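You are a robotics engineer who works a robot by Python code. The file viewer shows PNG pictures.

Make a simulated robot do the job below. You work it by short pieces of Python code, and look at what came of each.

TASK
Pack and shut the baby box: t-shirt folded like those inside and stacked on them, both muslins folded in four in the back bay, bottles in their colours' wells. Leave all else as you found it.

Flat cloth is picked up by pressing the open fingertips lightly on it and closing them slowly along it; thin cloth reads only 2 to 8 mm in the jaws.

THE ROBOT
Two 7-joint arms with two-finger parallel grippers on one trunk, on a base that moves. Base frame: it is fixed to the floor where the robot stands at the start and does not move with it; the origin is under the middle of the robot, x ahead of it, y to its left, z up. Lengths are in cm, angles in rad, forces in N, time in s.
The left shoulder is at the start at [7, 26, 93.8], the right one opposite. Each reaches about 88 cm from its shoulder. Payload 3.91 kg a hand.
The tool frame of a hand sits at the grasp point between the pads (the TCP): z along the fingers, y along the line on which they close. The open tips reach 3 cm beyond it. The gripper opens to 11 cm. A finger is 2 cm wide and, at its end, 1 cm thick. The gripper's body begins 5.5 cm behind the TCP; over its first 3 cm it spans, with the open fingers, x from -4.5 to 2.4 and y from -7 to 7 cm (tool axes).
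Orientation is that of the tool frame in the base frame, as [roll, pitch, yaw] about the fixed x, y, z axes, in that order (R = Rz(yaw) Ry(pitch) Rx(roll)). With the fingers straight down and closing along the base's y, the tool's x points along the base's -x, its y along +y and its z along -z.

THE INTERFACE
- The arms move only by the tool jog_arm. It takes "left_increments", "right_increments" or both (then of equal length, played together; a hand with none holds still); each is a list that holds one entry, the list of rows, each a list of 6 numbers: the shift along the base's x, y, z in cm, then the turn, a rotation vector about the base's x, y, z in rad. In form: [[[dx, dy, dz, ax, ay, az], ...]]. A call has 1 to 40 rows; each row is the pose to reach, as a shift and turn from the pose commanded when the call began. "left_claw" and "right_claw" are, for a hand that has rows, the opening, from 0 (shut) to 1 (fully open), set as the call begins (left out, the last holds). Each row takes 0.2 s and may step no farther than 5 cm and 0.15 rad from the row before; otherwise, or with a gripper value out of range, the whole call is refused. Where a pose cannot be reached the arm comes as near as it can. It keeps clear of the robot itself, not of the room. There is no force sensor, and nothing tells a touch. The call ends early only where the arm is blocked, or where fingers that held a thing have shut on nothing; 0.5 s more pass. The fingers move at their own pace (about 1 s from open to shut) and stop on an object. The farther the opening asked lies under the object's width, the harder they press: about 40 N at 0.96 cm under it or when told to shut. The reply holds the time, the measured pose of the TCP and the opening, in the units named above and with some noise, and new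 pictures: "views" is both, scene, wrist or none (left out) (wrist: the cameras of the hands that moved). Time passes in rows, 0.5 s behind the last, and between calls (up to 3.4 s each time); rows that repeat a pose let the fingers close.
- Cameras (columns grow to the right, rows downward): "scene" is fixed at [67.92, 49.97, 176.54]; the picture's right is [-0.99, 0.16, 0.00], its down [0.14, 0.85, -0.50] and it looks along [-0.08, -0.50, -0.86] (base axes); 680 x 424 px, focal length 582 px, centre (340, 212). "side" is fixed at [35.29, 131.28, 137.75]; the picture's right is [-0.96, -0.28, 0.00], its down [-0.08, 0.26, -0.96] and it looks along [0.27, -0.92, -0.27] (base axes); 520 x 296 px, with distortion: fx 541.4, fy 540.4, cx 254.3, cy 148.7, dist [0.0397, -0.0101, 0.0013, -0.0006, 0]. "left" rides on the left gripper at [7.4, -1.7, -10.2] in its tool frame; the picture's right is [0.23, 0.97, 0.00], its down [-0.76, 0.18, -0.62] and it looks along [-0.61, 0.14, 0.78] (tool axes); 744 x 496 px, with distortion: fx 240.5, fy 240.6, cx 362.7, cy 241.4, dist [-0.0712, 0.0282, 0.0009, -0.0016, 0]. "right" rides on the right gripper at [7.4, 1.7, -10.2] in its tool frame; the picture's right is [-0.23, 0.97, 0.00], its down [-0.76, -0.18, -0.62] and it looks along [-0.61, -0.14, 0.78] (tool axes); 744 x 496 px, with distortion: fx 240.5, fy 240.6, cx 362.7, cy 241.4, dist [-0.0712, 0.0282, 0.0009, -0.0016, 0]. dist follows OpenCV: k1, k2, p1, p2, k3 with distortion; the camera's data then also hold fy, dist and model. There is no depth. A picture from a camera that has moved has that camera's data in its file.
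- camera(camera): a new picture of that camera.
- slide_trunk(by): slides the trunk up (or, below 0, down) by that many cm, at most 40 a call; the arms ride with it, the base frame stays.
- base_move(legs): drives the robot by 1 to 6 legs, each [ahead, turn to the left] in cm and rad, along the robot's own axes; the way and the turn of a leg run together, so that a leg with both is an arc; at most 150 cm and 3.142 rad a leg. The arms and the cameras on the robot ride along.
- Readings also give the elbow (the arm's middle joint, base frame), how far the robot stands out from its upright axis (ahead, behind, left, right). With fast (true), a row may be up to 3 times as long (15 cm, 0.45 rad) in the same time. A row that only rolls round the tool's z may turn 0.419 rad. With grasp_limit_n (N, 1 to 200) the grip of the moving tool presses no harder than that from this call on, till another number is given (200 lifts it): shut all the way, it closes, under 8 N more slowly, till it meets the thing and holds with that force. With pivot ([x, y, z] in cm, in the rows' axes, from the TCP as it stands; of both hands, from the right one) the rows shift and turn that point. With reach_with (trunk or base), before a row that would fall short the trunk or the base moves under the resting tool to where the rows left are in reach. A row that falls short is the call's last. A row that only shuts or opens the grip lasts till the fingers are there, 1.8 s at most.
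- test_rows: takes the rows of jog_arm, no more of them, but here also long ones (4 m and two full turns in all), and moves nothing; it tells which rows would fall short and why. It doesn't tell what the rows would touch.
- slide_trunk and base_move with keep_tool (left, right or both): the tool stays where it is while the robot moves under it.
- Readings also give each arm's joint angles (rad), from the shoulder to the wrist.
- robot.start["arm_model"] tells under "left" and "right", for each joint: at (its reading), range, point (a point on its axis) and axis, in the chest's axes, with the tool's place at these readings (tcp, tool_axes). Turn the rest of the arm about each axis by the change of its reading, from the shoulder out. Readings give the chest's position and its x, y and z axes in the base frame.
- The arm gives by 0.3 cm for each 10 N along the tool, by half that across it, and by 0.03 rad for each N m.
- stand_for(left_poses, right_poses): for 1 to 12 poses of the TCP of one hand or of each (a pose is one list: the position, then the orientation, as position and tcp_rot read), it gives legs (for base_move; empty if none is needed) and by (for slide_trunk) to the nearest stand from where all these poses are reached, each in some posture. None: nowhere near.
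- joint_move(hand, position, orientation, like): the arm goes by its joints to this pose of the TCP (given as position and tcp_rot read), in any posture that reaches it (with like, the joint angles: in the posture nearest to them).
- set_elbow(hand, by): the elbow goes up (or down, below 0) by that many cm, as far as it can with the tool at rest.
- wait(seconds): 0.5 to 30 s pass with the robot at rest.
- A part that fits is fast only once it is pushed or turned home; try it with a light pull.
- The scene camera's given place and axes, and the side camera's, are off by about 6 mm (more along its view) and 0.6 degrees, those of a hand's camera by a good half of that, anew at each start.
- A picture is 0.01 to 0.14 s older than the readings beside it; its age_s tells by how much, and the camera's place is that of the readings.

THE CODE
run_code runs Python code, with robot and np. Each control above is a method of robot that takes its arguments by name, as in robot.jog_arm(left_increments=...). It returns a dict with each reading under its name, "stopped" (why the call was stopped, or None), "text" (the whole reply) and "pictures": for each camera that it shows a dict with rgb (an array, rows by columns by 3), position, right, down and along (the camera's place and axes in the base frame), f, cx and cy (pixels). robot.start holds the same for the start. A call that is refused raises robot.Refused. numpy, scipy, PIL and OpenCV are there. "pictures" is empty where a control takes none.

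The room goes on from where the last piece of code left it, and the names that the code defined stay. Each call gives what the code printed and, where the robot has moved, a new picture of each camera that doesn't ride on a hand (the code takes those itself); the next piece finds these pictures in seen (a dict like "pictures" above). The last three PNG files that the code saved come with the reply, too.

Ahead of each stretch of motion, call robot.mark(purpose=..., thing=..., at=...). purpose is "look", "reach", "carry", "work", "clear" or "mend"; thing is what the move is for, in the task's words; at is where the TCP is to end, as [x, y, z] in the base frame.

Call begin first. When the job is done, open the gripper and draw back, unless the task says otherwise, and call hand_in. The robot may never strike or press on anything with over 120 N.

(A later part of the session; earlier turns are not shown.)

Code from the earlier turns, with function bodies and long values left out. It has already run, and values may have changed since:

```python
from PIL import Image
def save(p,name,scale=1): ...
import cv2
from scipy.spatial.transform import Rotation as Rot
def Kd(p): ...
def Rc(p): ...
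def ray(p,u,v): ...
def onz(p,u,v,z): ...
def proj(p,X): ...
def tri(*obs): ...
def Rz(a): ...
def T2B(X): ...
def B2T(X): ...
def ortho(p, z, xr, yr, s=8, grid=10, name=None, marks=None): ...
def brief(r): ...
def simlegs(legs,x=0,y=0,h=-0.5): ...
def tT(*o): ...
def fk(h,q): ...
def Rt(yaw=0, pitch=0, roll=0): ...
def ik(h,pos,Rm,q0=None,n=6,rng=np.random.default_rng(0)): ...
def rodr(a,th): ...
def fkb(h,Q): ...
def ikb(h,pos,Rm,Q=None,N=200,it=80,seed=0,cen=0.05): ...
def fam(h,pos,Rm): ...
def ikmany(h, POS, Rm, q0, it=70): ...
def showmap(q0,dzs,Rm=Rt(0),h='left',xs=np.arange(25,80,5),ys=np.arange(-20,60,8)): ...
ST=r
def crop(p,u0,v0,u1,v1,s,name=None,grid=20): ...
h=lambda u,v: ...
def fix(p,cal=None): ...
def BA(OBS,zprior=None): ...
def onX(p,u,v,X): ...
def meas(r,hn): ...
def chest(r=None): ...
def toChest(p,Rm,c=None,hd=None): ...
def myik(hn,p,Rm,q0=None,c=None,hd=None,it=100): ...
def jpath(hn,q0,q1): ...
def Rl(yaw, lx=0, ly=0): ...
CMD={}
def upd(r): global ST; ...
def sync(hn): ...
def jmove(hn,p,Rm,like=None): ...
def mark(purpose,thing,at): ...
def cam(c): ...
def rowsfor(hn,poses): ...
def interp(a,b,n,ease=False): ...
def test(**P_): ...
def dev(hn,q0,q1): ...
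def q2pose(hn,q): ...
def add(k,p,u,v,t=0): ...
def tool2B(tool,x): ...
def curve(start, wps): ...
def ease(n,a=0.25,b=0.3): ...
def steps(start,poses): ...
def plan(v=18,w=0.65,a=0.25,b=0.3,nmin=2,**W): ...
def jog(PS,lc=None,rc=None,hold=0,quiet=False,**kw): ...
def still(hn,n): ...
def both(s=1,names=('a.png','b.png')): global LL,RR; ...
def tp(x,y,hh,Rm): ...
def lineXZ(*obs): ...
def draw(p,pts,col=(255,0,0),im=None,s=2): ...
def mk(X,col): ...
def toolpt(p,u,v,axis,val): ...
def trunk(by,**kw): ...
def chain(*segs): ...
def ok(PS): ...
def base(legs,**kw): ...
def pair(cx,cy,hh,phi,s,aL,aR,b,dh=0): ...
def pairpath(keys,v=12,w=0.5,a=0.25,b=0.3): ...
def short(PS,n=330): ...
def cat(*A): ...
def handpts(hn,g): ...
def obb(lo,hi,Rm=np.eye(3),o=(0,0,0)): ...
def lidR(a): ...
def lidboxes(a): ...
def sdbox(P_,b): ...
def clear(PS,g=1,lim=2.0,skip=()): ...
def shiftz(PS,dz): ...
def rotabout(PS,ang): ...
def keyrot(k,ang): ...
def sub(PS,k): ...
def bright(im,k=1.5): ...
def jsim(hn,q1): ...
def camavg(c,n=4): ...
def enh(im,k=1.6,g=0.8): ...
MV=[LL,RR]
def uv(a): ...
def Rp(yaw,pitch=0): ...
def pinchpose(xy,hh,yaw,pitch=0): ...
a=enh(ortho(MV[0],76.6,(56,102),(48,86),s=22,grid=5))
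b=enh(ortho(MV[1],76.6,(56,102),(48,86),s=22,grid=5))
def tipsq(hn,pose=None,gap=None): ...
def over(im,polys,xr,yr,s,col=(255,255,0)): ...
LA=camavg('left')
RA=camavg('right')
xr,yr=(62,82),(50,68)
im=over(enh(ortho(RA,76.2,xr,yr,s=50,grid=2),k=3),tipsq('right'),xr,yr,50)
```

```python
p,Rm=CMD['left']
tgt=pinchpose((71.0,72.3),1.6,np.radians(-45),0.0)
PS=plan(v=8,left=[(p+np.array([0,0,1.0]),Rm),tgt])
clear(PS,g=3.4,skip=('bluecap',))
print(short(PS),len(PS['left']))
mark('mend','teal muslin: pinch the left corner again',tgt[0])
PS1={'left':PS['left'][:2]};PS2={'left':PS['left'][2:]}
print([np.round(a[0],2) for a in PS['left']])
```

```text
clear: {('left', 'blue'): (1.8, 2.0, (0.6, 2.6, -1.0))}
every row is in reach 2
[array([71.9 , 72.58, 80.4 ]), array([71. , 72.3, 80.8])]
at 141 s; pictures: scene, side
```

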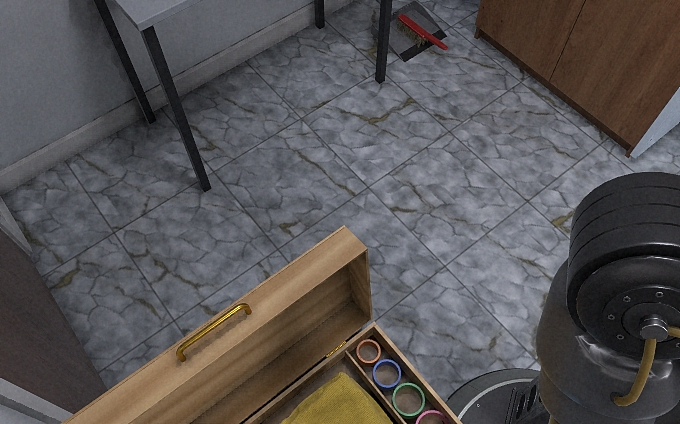

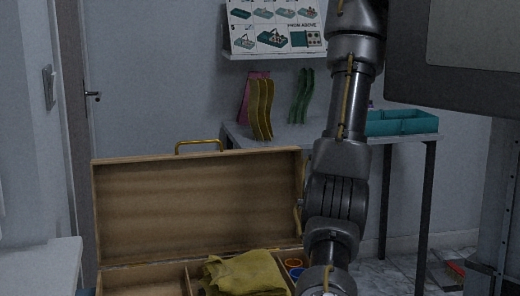

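```python
PS=plan(v=8,nmin=4,left=[(p+np.array([0,0,1.0]),Rm),tgt])
r=jog(PS,lc=3.5,grasp_limit_n=20)
LA=camavg('left')
xr,yr=(60,80),(62,80)
im=over(enh(ortho(LA,76.2,xr,yr,s=50,grid=2)),tipsq('left'),xr,yr,50);Image.fromarray(im).save('a.png')
crop(LA,150,40,600,340,3,'b.png',grid=50)
```

```text
left at [70.95 72.27 80.8 ] err [-0.05 -0.03 -0.  ] [ 0.003 -0.005  0.003] gap 3.49 q [ 0.29 -0.05 -0.17  1.23  0.05 -1.52 -1.19]
chest z 139.83 t 142.6
at 143 s; pictures: scene, side, a.png, b.png
```

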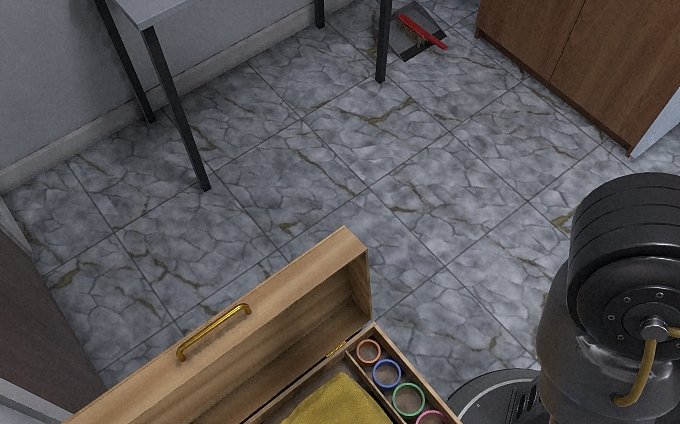

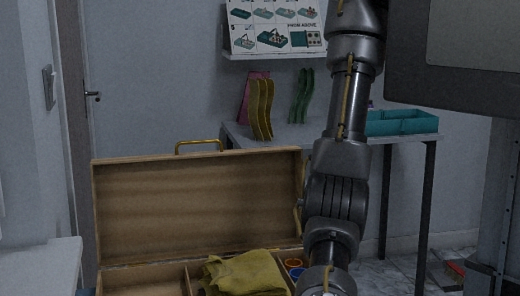

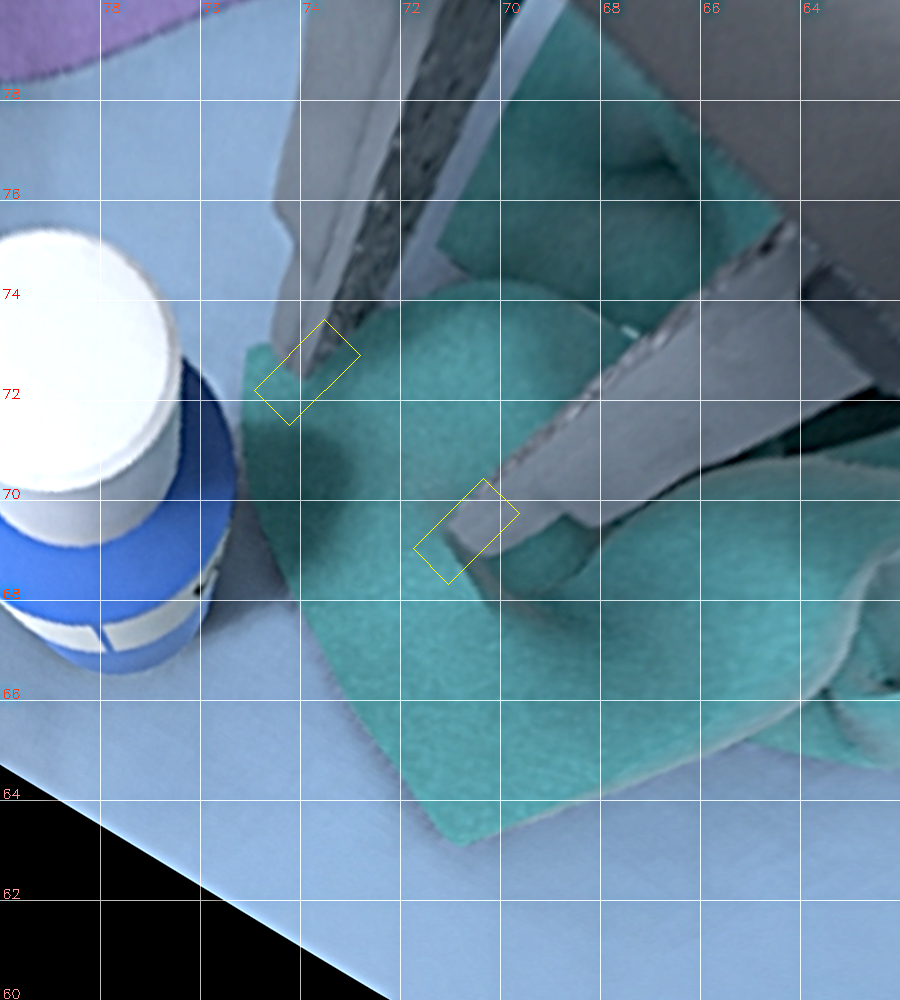

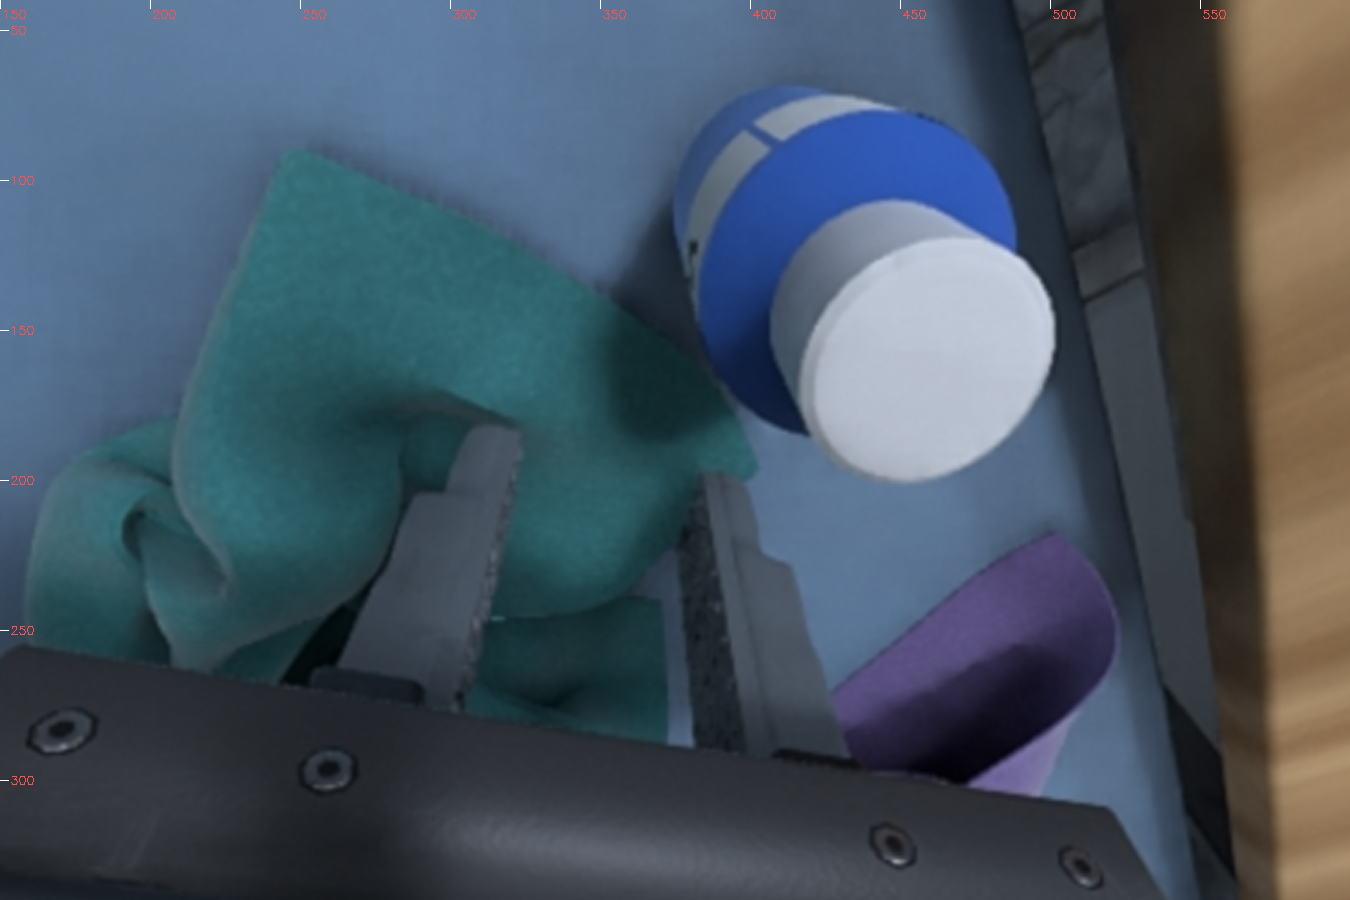

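```python
Rm=Rt(np.radians(-45),0.0,-0.01)
# roll>0 leans tips to tool +y ; check which finger is lower
tg=tp(71.0,72.3,-0.3,Rm)
print([q[:,2].mean().round(3) for q in tipsq('left',tg,3.5)],[q[:,:2].mean(0).round(1) for q in tipsq('left',tg,3.5)])
mark('mend','teal muslin: pinch the left corner again',tg[0])
r=jog({'left':interp(CMD['left'],tg,4,True)})
```

```text
[np.float64(75.878), np.float64(75.922)] [array([72.6, 73.9]), array([69.4, 70.7])]
left at [71.06 72.32 79.15] err [ 0.04 -0.01  0.25] [-0.    -0.005  0.003] gap 3.49 q [ 0.31 -0.06 -0.15  1.14  0.04 -1.46 -1.2 ]
chest z 139.84 t 143.8
at 144 s; pictures: scene, side
```

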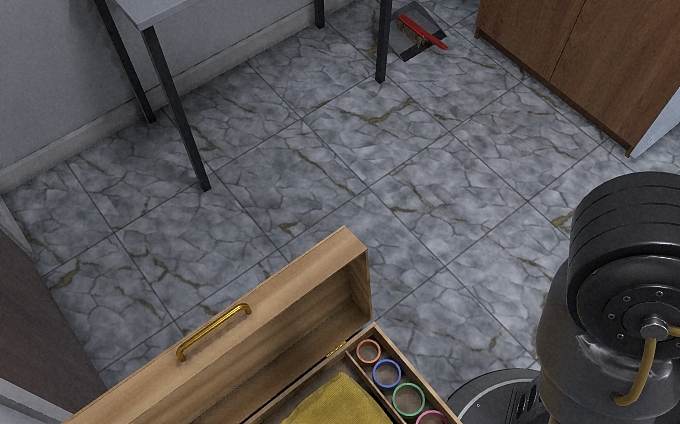

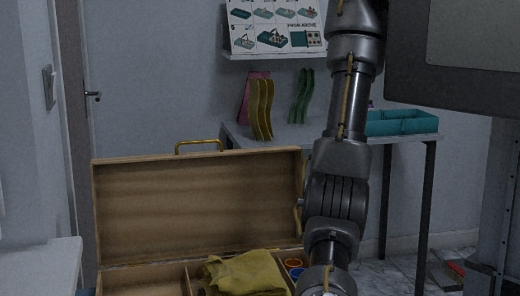

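```python
r=jog({'left':[CMD['left']]*13},lc=0,grasp_limit_n=7.5)
print(ST['right_finger_gap'])
both(1)
```

```text
left at [71.1  72.3  79.14] err [ 0.08 -0.02  0.24] [ 0.006 -0.     0.001] gap 0.0 q [ 0.31 -0.06 -0.16  1.14  0.04 -1.46 -1.19]
chest z 139.83 t 151.3
0.19
at 151 s; pictures: scene, side, a.png, b.png
```

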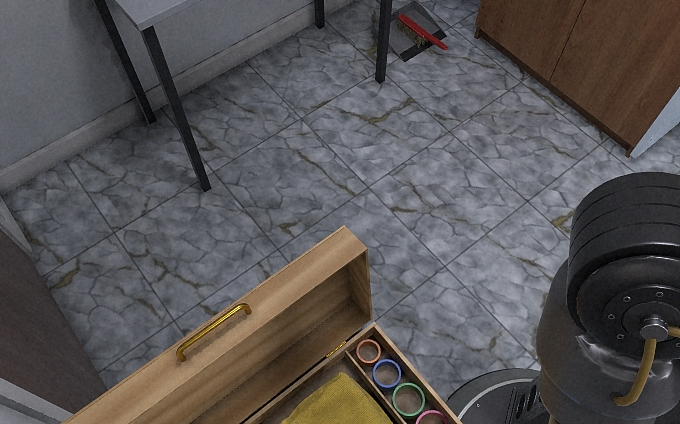

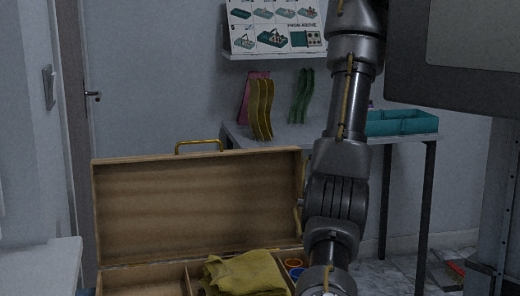

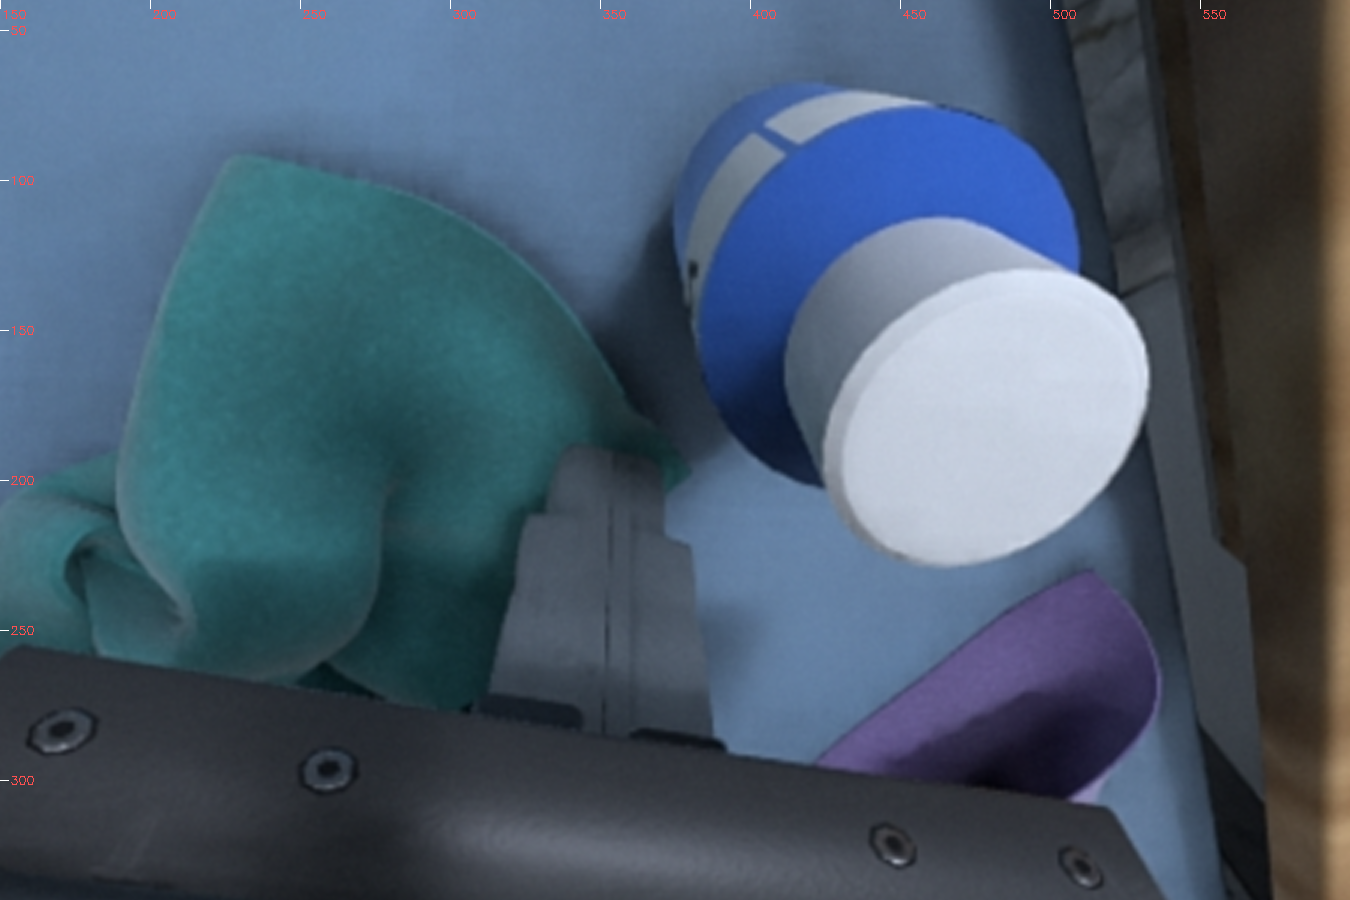

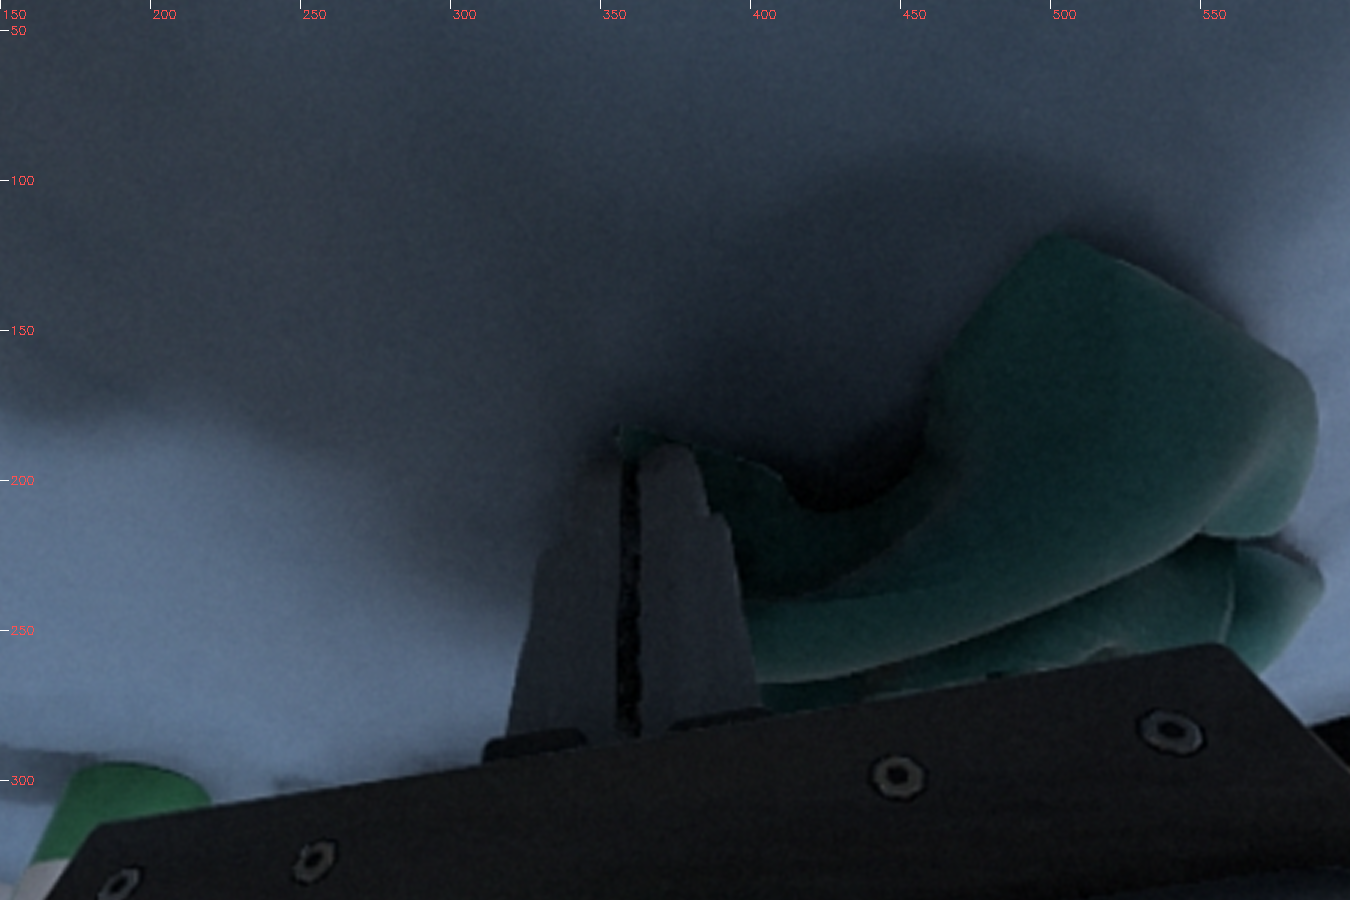

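```python
p,Rm=CMD['left']
tgt=pinchpose((69.8,70.9),1.8,np.radians(-48),0.0)
PS=plan(v=8,nmin=4,left=[(p+np.array([0,0,1.2]),Rm),tgt])
clear(PS,g=4.2,skip=('bluecap',))
mark('mend','teal muslin: pinch the left corner again',tgt[0])
r=jog(PS,lc=4.0,grasp_limit_n=20)
LA=camavg('left')
xr,yr=(60,80),(62,80)
im=over(enh(ortho(LA,76.2,xr,yr,s=50,grid=2)),tipsq('left'),xr,yr,50);Image.fromarray(im).save('a.png')
crop(LA,150,40,600,340,3,'b.png',grid=50)
rr=[robot.camera(camera='side') for i in range(6)]
print(rr[0].keys())
```

```text
clear: {('left', 'blue'): (1.8, 3.0, (0.6, 3.0, -1.0))}
left at [69.81 70.88 81.05] err [ 0.01 -0.02  0.05] [ 0.     0.003 -0.001] gap 4.0 q [ 0.24 -0.04 -0.18  1.3   0.02 -1.55 -1.2 ]
chest z 139.83 t 152.6
dict_keys(['stopped', 'text', 'taken', 'pictures'])
at 153 s; pictures: scene, side, a.png, b.png
```

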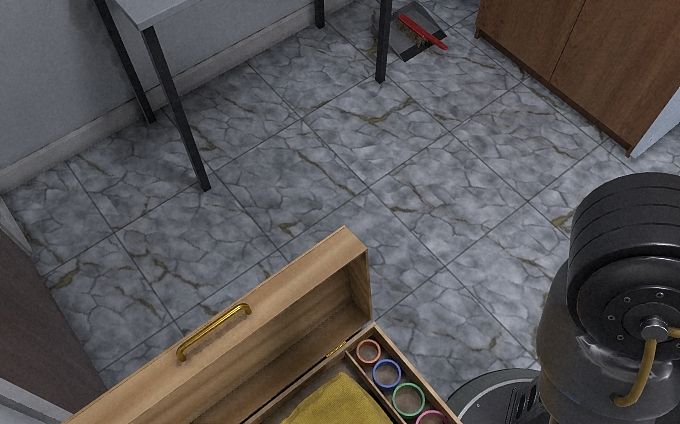

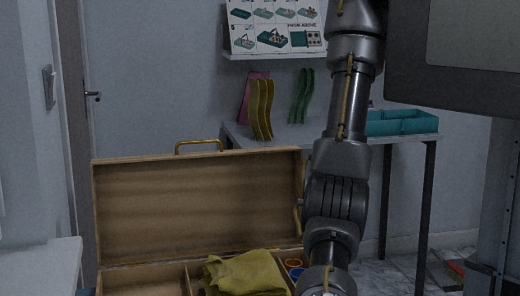

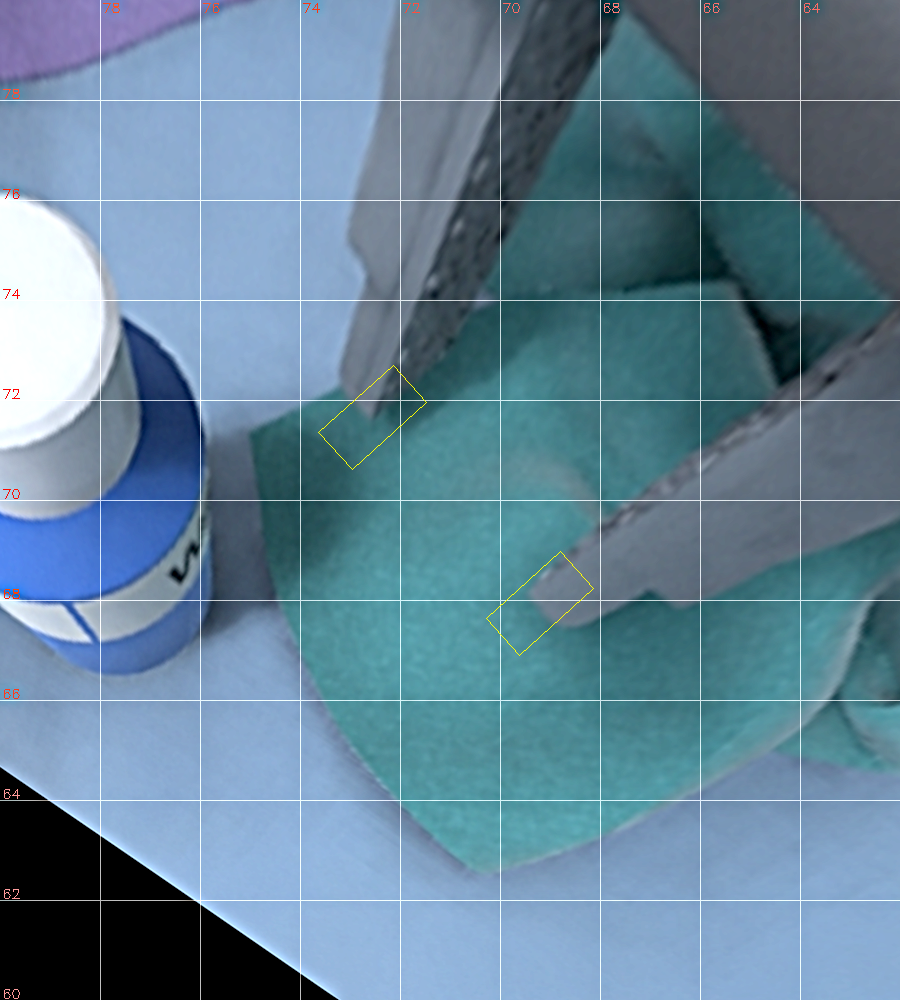

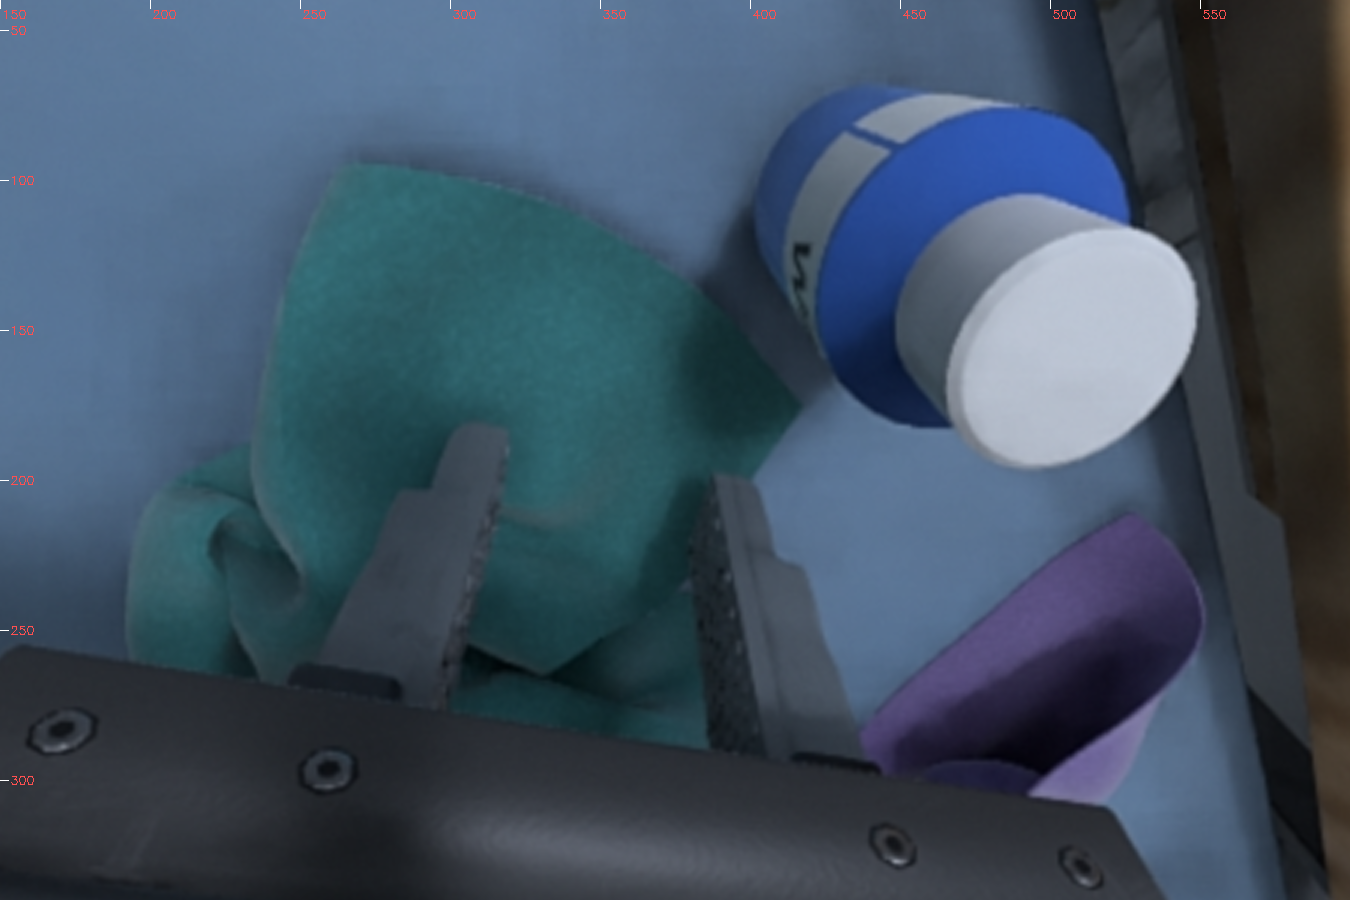

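```python
Rm=Rt(np.radians(-34),0.0,0.0)
tg=tp(69.3,71.55,-0.42,Rm)
PS=plan(v=5,nmin=5,left=[tp(69.3,71.55,1.0,Rm),tg])
clear(PS,g=4.0,skip=('bluecap',))
mark('mend','teal muslin: pinch the left corner again',tg[0])
r=jog(PS)
r=jog({'left':[CMD['left']]*4},lc=2.5,grasp_limit_n=7.5)
LA=camavg('left');crop(LA,230,100,480,280,5,'b.png',grid=50)
```

```text
clear: {('left', 'blue'): (0.3, 5.0, (0.6, 3.3, -4.0))}
left at [69.31 71.55 79.19] err [0.01 0.   0.41] [-0.006  0.001 -0.001] gap 4.0 q [ 0.25 -0.07 -0.17  1.22  0.21 -1.48 -1.16]
chest z 139.85 t 154.0
left at [69.33 71.48 79.2 ] err [ 0.03 -0.07  0.42] [-0.005  0.004  0.005] gap 2.37 q [ 0.25 -0.07 -0.17  1.22  0.21 -1.48 -1.15]
chest z 139.83 t 156.1
at 156 s; pictures: scene, side, b.png
```

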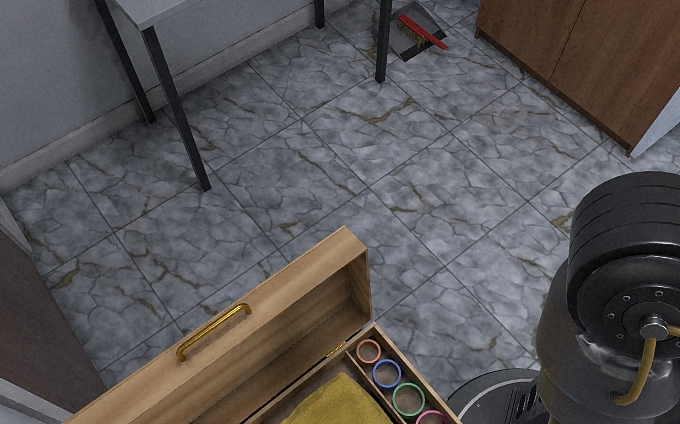

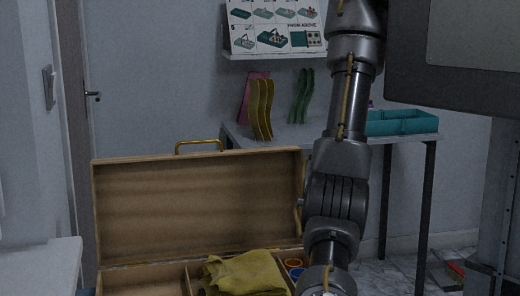

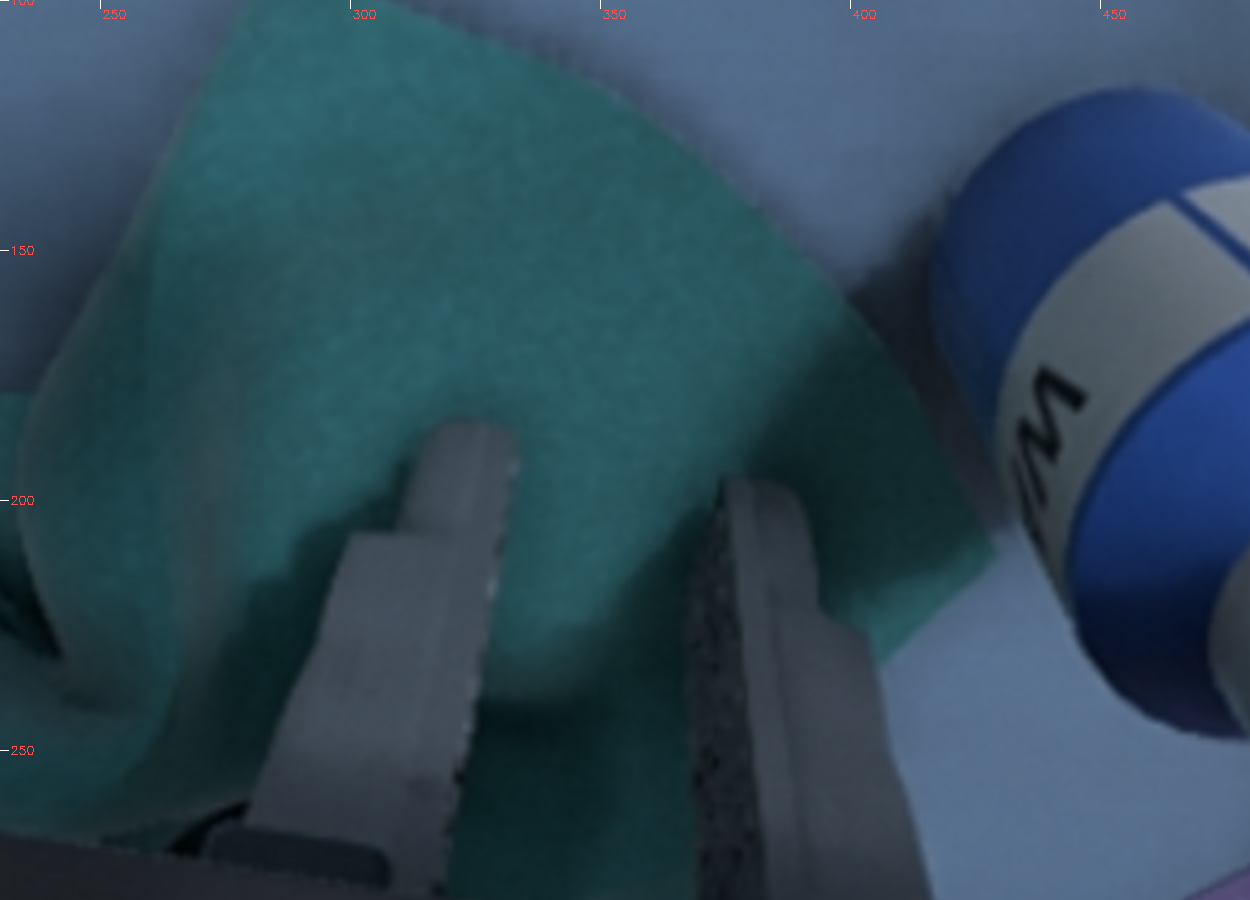

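```python
xr,yr=(60,80),(62,80)
im=over(enh(ortho(LA,76.2,xr,yr,s=50,grid=2)),tipsq('left'),xr,yr,50);Image.fromarray(im).save('a.png')
save(LA,'b.png',2)
p,Rm=meas(ST,'left');print([q[:,2].round(3) for q in tipsq('left')])
```

```text
[array([76.192, 76.186, 76.186, 76.192]), array([76.208, 76.214, 76.214, 76.208])]
at 156 s; pictures: a.png, b.png
```

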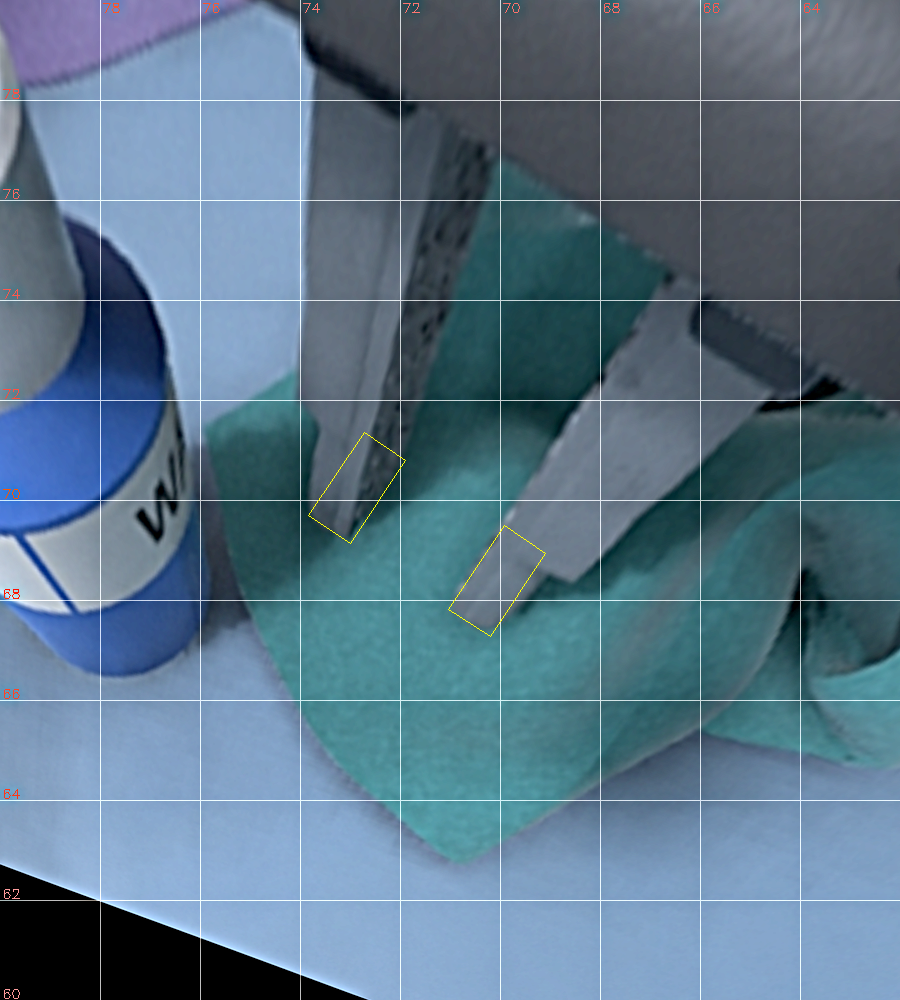

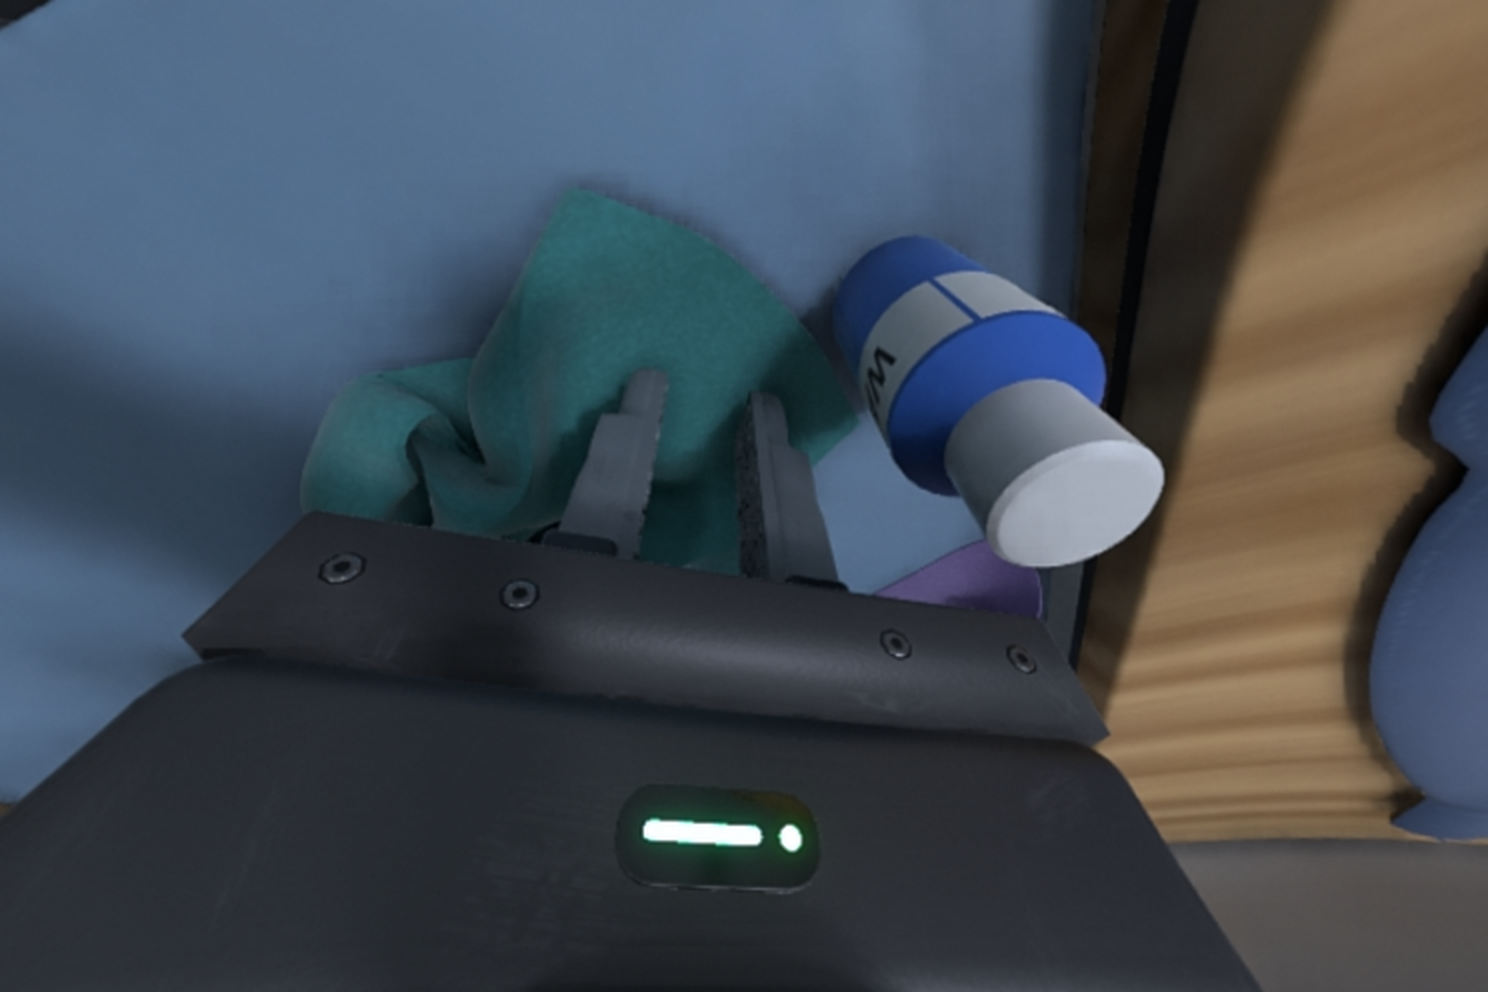

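```python
Rm=Rt(np.radians(-34),0.0,-0.018)
tg=tp(69.3,71.55,-0.52,Rm)
r=jog({'left':[CMD['left']]*2+[tg,tg]},lc=3.6,grasp_limit_n=20)
print([q[:,2].mean().round(3) for q in tipsq('left')])
LA0=camavg('left',2)
r=jog({'left':[CMD['left']]*4},lc=2.2,grasp_limit_n=7.5)
print([q[:,2].mean().round(3) for q in tipsq('left')])
LA=camavg('left');
Image.fromarray(np.vstack([crop(LA0,260,140,460,260,5),crop(LA,260,140,460,260,5)])).save('b.png')
```

```text
left at [69.43 71.57 79.17] err [ 0.1  -0.02  0.49] [ 0.003 -0.004  0.001] gap 3.55 q [ 0.26 -0.07 -0.16  1.21  0.2  -1.49 -1.16]
chest z 139.83 t 157.7
[np.float64(76.139), np.float64(76.201)]
left at [69.45 71.58 79.17] err [ 0.12 -0.02  0.49] [-0.004 -0.006 -0.002] gap 2.18 q [ 0.26 -0.07 -0.15  1.21  0.2  -1.49 -1.16]
chest z 139.83 t 159.6
[np.float64(76.143), np.float64(76.199)]
at 160 s; pictures: scene, side, b.png
```

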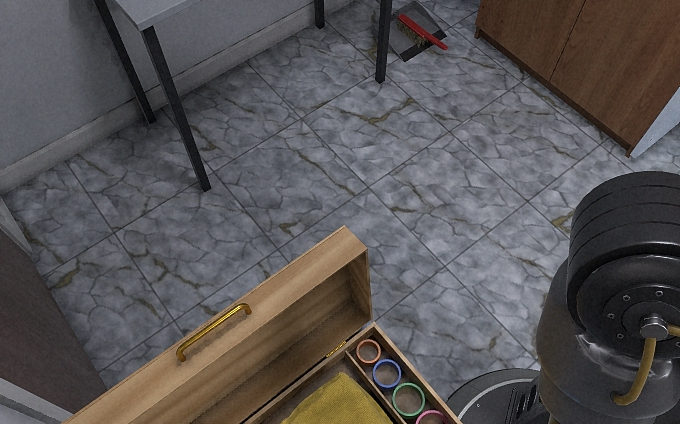

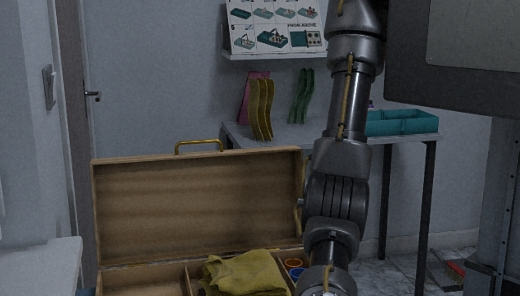

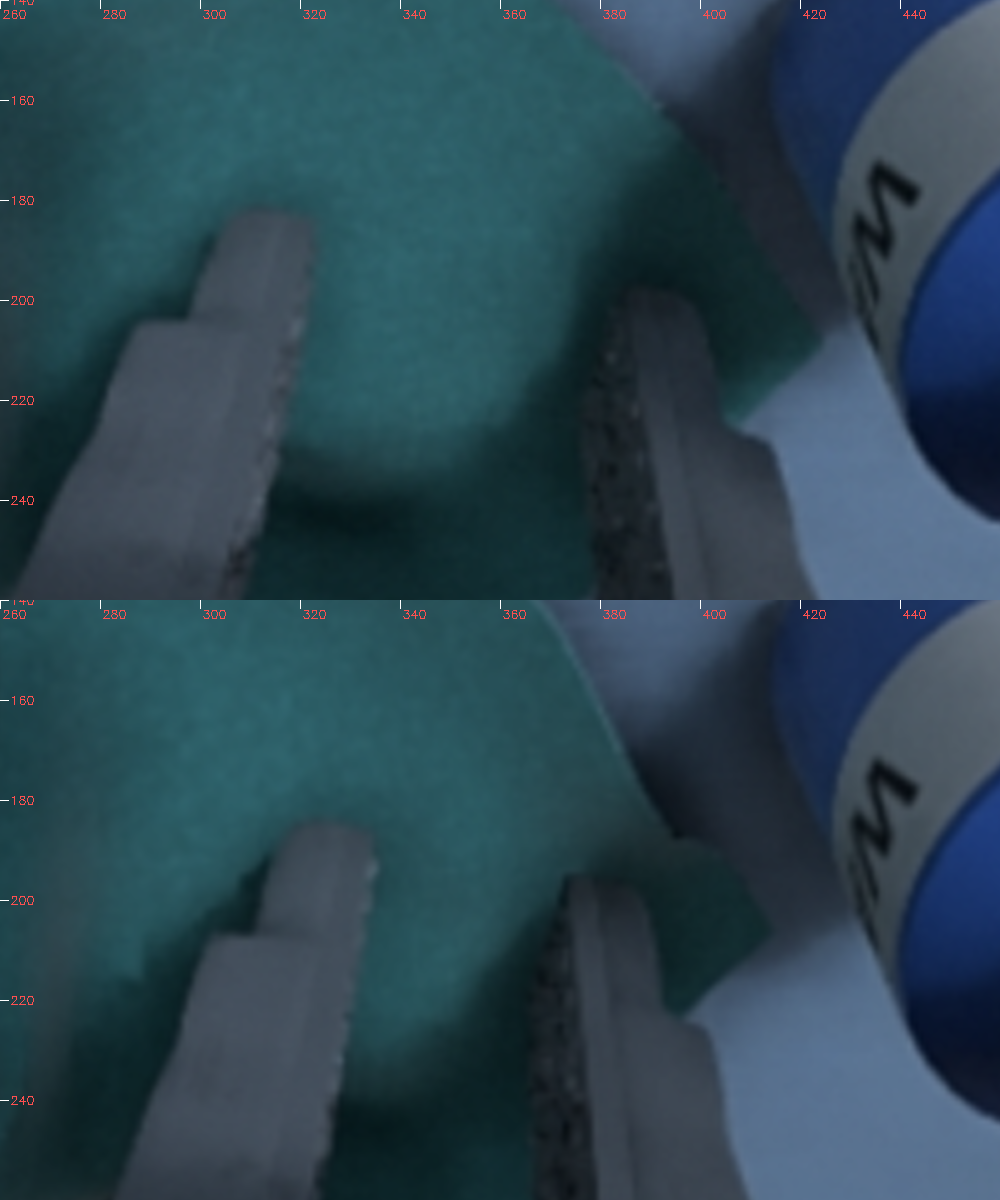

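```python
r=jog({'left':[CMD['left']]*8},lc=0,grasp_limit_n=7.5)
LA=camavg('left');crop(LA,230,100,480,280,5,'b.png',grid=50)
```

```text
left at [69.5  71.55 79.16] err [ 0.17 -0.05  0.48] [ 0.002 -0.001  0.005] gap 0.19 q [ 0.26 -0.07 -0.16  1.21  0.2  -1.49 -1.15]
chest z 139.83 t 162.4
at 162 s; pictures: scene, side, b.png
```

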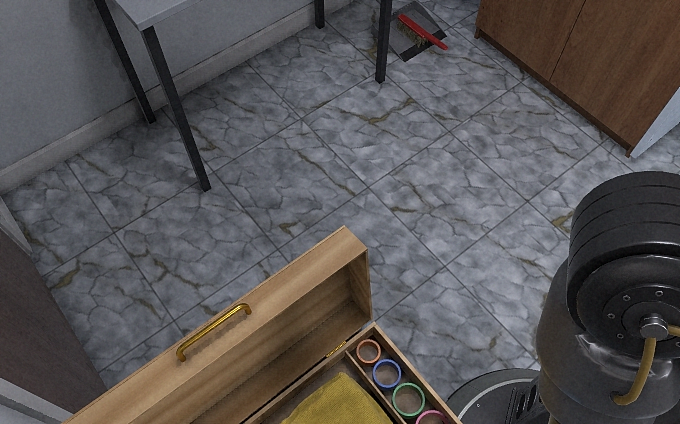

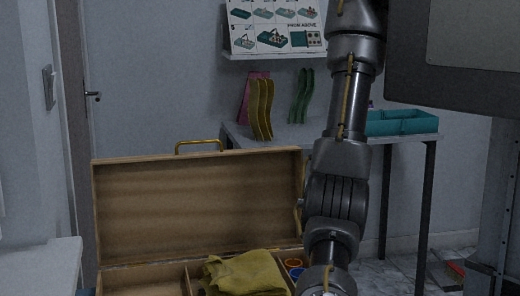

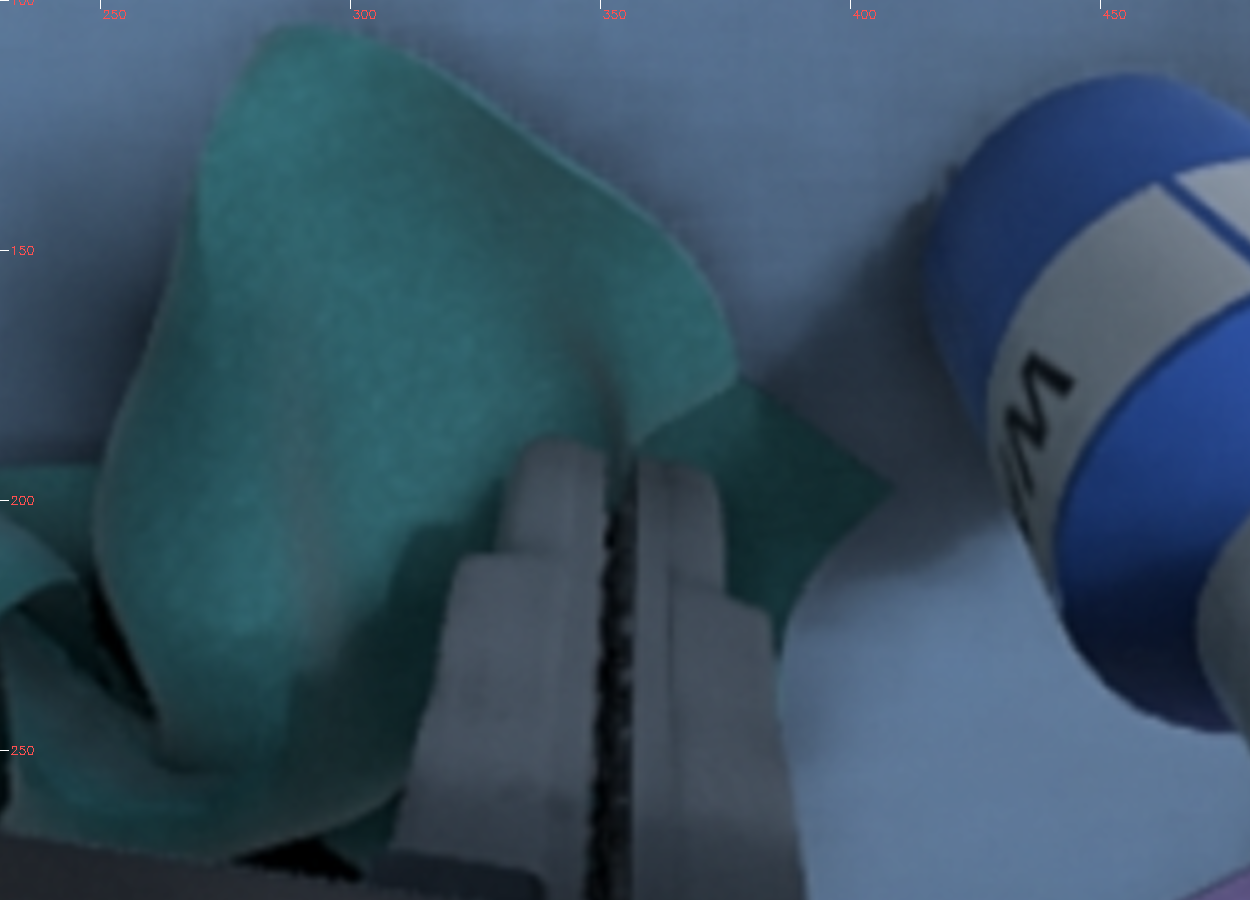

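```python
def mus(cx,cy,hh,phi,s,lean,yL,yR,dh=0,du=0,iL=0,iR=0):
    out={};Rp=Rz(phi)
    for hn,sg,yw,inw in (('left',1,yL,iL),('right',-1,yR,iR)):
        Rm=Rp@Rl(yw,lean,0);Rm=Rp@Rot.from_rotvec([-sg*inw,0,0]).as_matrix()@Rp.T@Rm
        p=np.array([cx,cy,0])+sg*s*Rp[:,1]+sg*du*Rp[:,0]
        out[hn]=tp(p[0],p[1],hh+sg*dh,Rm)
    return out
def wps(*Ms): return {hn:[m[hn] for m in Ms] for hn in Ms[0]}
D=np.radians
for hn in CMD:
    p,Rm=CMD[hn];print(hn,(p+3*Rm[:,2]).round(2))
print(chest())
for lean in (0.6,0.9,1.1):
  for c in ((76,52),(80,54)):
    M1=mus(73,63,5,0.47,7.7,0.1,D(-58),D(52))
    M2=mus(74.5,58,17,0.5,8.2,lean*.55,D(-50),D(95))
    M3=mus(c[0],c[1],32,0.5,9,lean,D(-45),D(130))
    PS=plan(v=14,w=.6,**wps(M1,M2,M3))
    print(lean,c,len(PS['left']),short(PS));clear(PS,0.2,skip=('bluecap',))
```

```text
left [69.3  71.55 75.68]
right [76.36 57.84 76.1 ]
(array([ 36.47785147,  30.06165751, 139.83      ]), 0.534)
0.6 (76, 52) 24 left hand would fall short: row 20, 21, 22, 23, 24 (row 20: joint 5, 7 at its end (1 is at the shoulder); short by 0.5 cm and 0.017 rad; the last pose is in reach with the trunk moved by -20.0 cm; with reach_with the robot looks for a place from which the rows are in reach)
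clear: {('left', 'blue'): (1.8, 1.0, (0.6, 1.4, -4.0)), 'hands': (3.0, 7.0)}
0.6 (80, 54) 24 every row is in reach
clear: {('left', 'blue'): (1.8, 1.0, (0.6, 1.4, -4.0)), 'hands': (3.0, 7.0)}
0.9 (76, 52) 26 right hand would fall short: row 20, 21, 22, 23, 24, 25, 26 (row 20: joint 2, 5 at its end (1 is at the shoulder); short by 0.8 cm and 0.035 rad; another posture of the arm reaches the last pose; with reach_with the robot looks for a place from which the rows are in reach)
clear: {('left', 'blue'): (1.8, 1.0, (0.6, 1.4, -4.0)), 'hands': (2.8, 8.0)}
0.9 (80, 54) 26 right hand would fall short: row 24, 25, 26 (row 24: joint 2, 3, 5 at its end (1 is at the shoulder); short by 0.6 cm and 0.035 rad; another posture of the arm reaches the last pose; with reach_with the robot looks for a place from which the rows are in reach)
clear: {('left', 'blue'): (1.8, 1.0, (0.6, 1.4, -4.0)), 'hands': (2.8, 8.0)}
1.1 (76, 52) 26 left hand would fall short: row 22, 23, 24, 25, 26 (row 22: the arm would meet the other arm; short by 0.5 cm and 0.017 rad; another posture of the arm reaches the last pose; with reach_with the robot looks for a place from which the rows are in reach) | right hand would fall short: row 17, 18, 19, 20, 21, 22, 23, 24, 25, 26 (row 
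clear: {('left', 'blue'): (1.8, 1.0, (0.6, 1.4, -4.0)), 'hands': (2.6, 9.0)}
1.1 (80, 54) 26 left hand would fall short: row 22, 23, 24, 25, 26 (row 22: the arm would meet the other arm; short by 0.7 cm and 0.017 rad; another posture of the arm reaches the last pose; with reach_with the robot looks for a place from which the rows are in reach) | right hand would fall short: row 18, 19, 20, 21, 22, 23, 24, 25, 26 (row 18: 
clear: {('left', 'blue'): (1.8, 1.0, (0.6, 1.4, -4.0)), 'hands': (2.6, 9.0)}
at 162 s; pictures: scene, side
```

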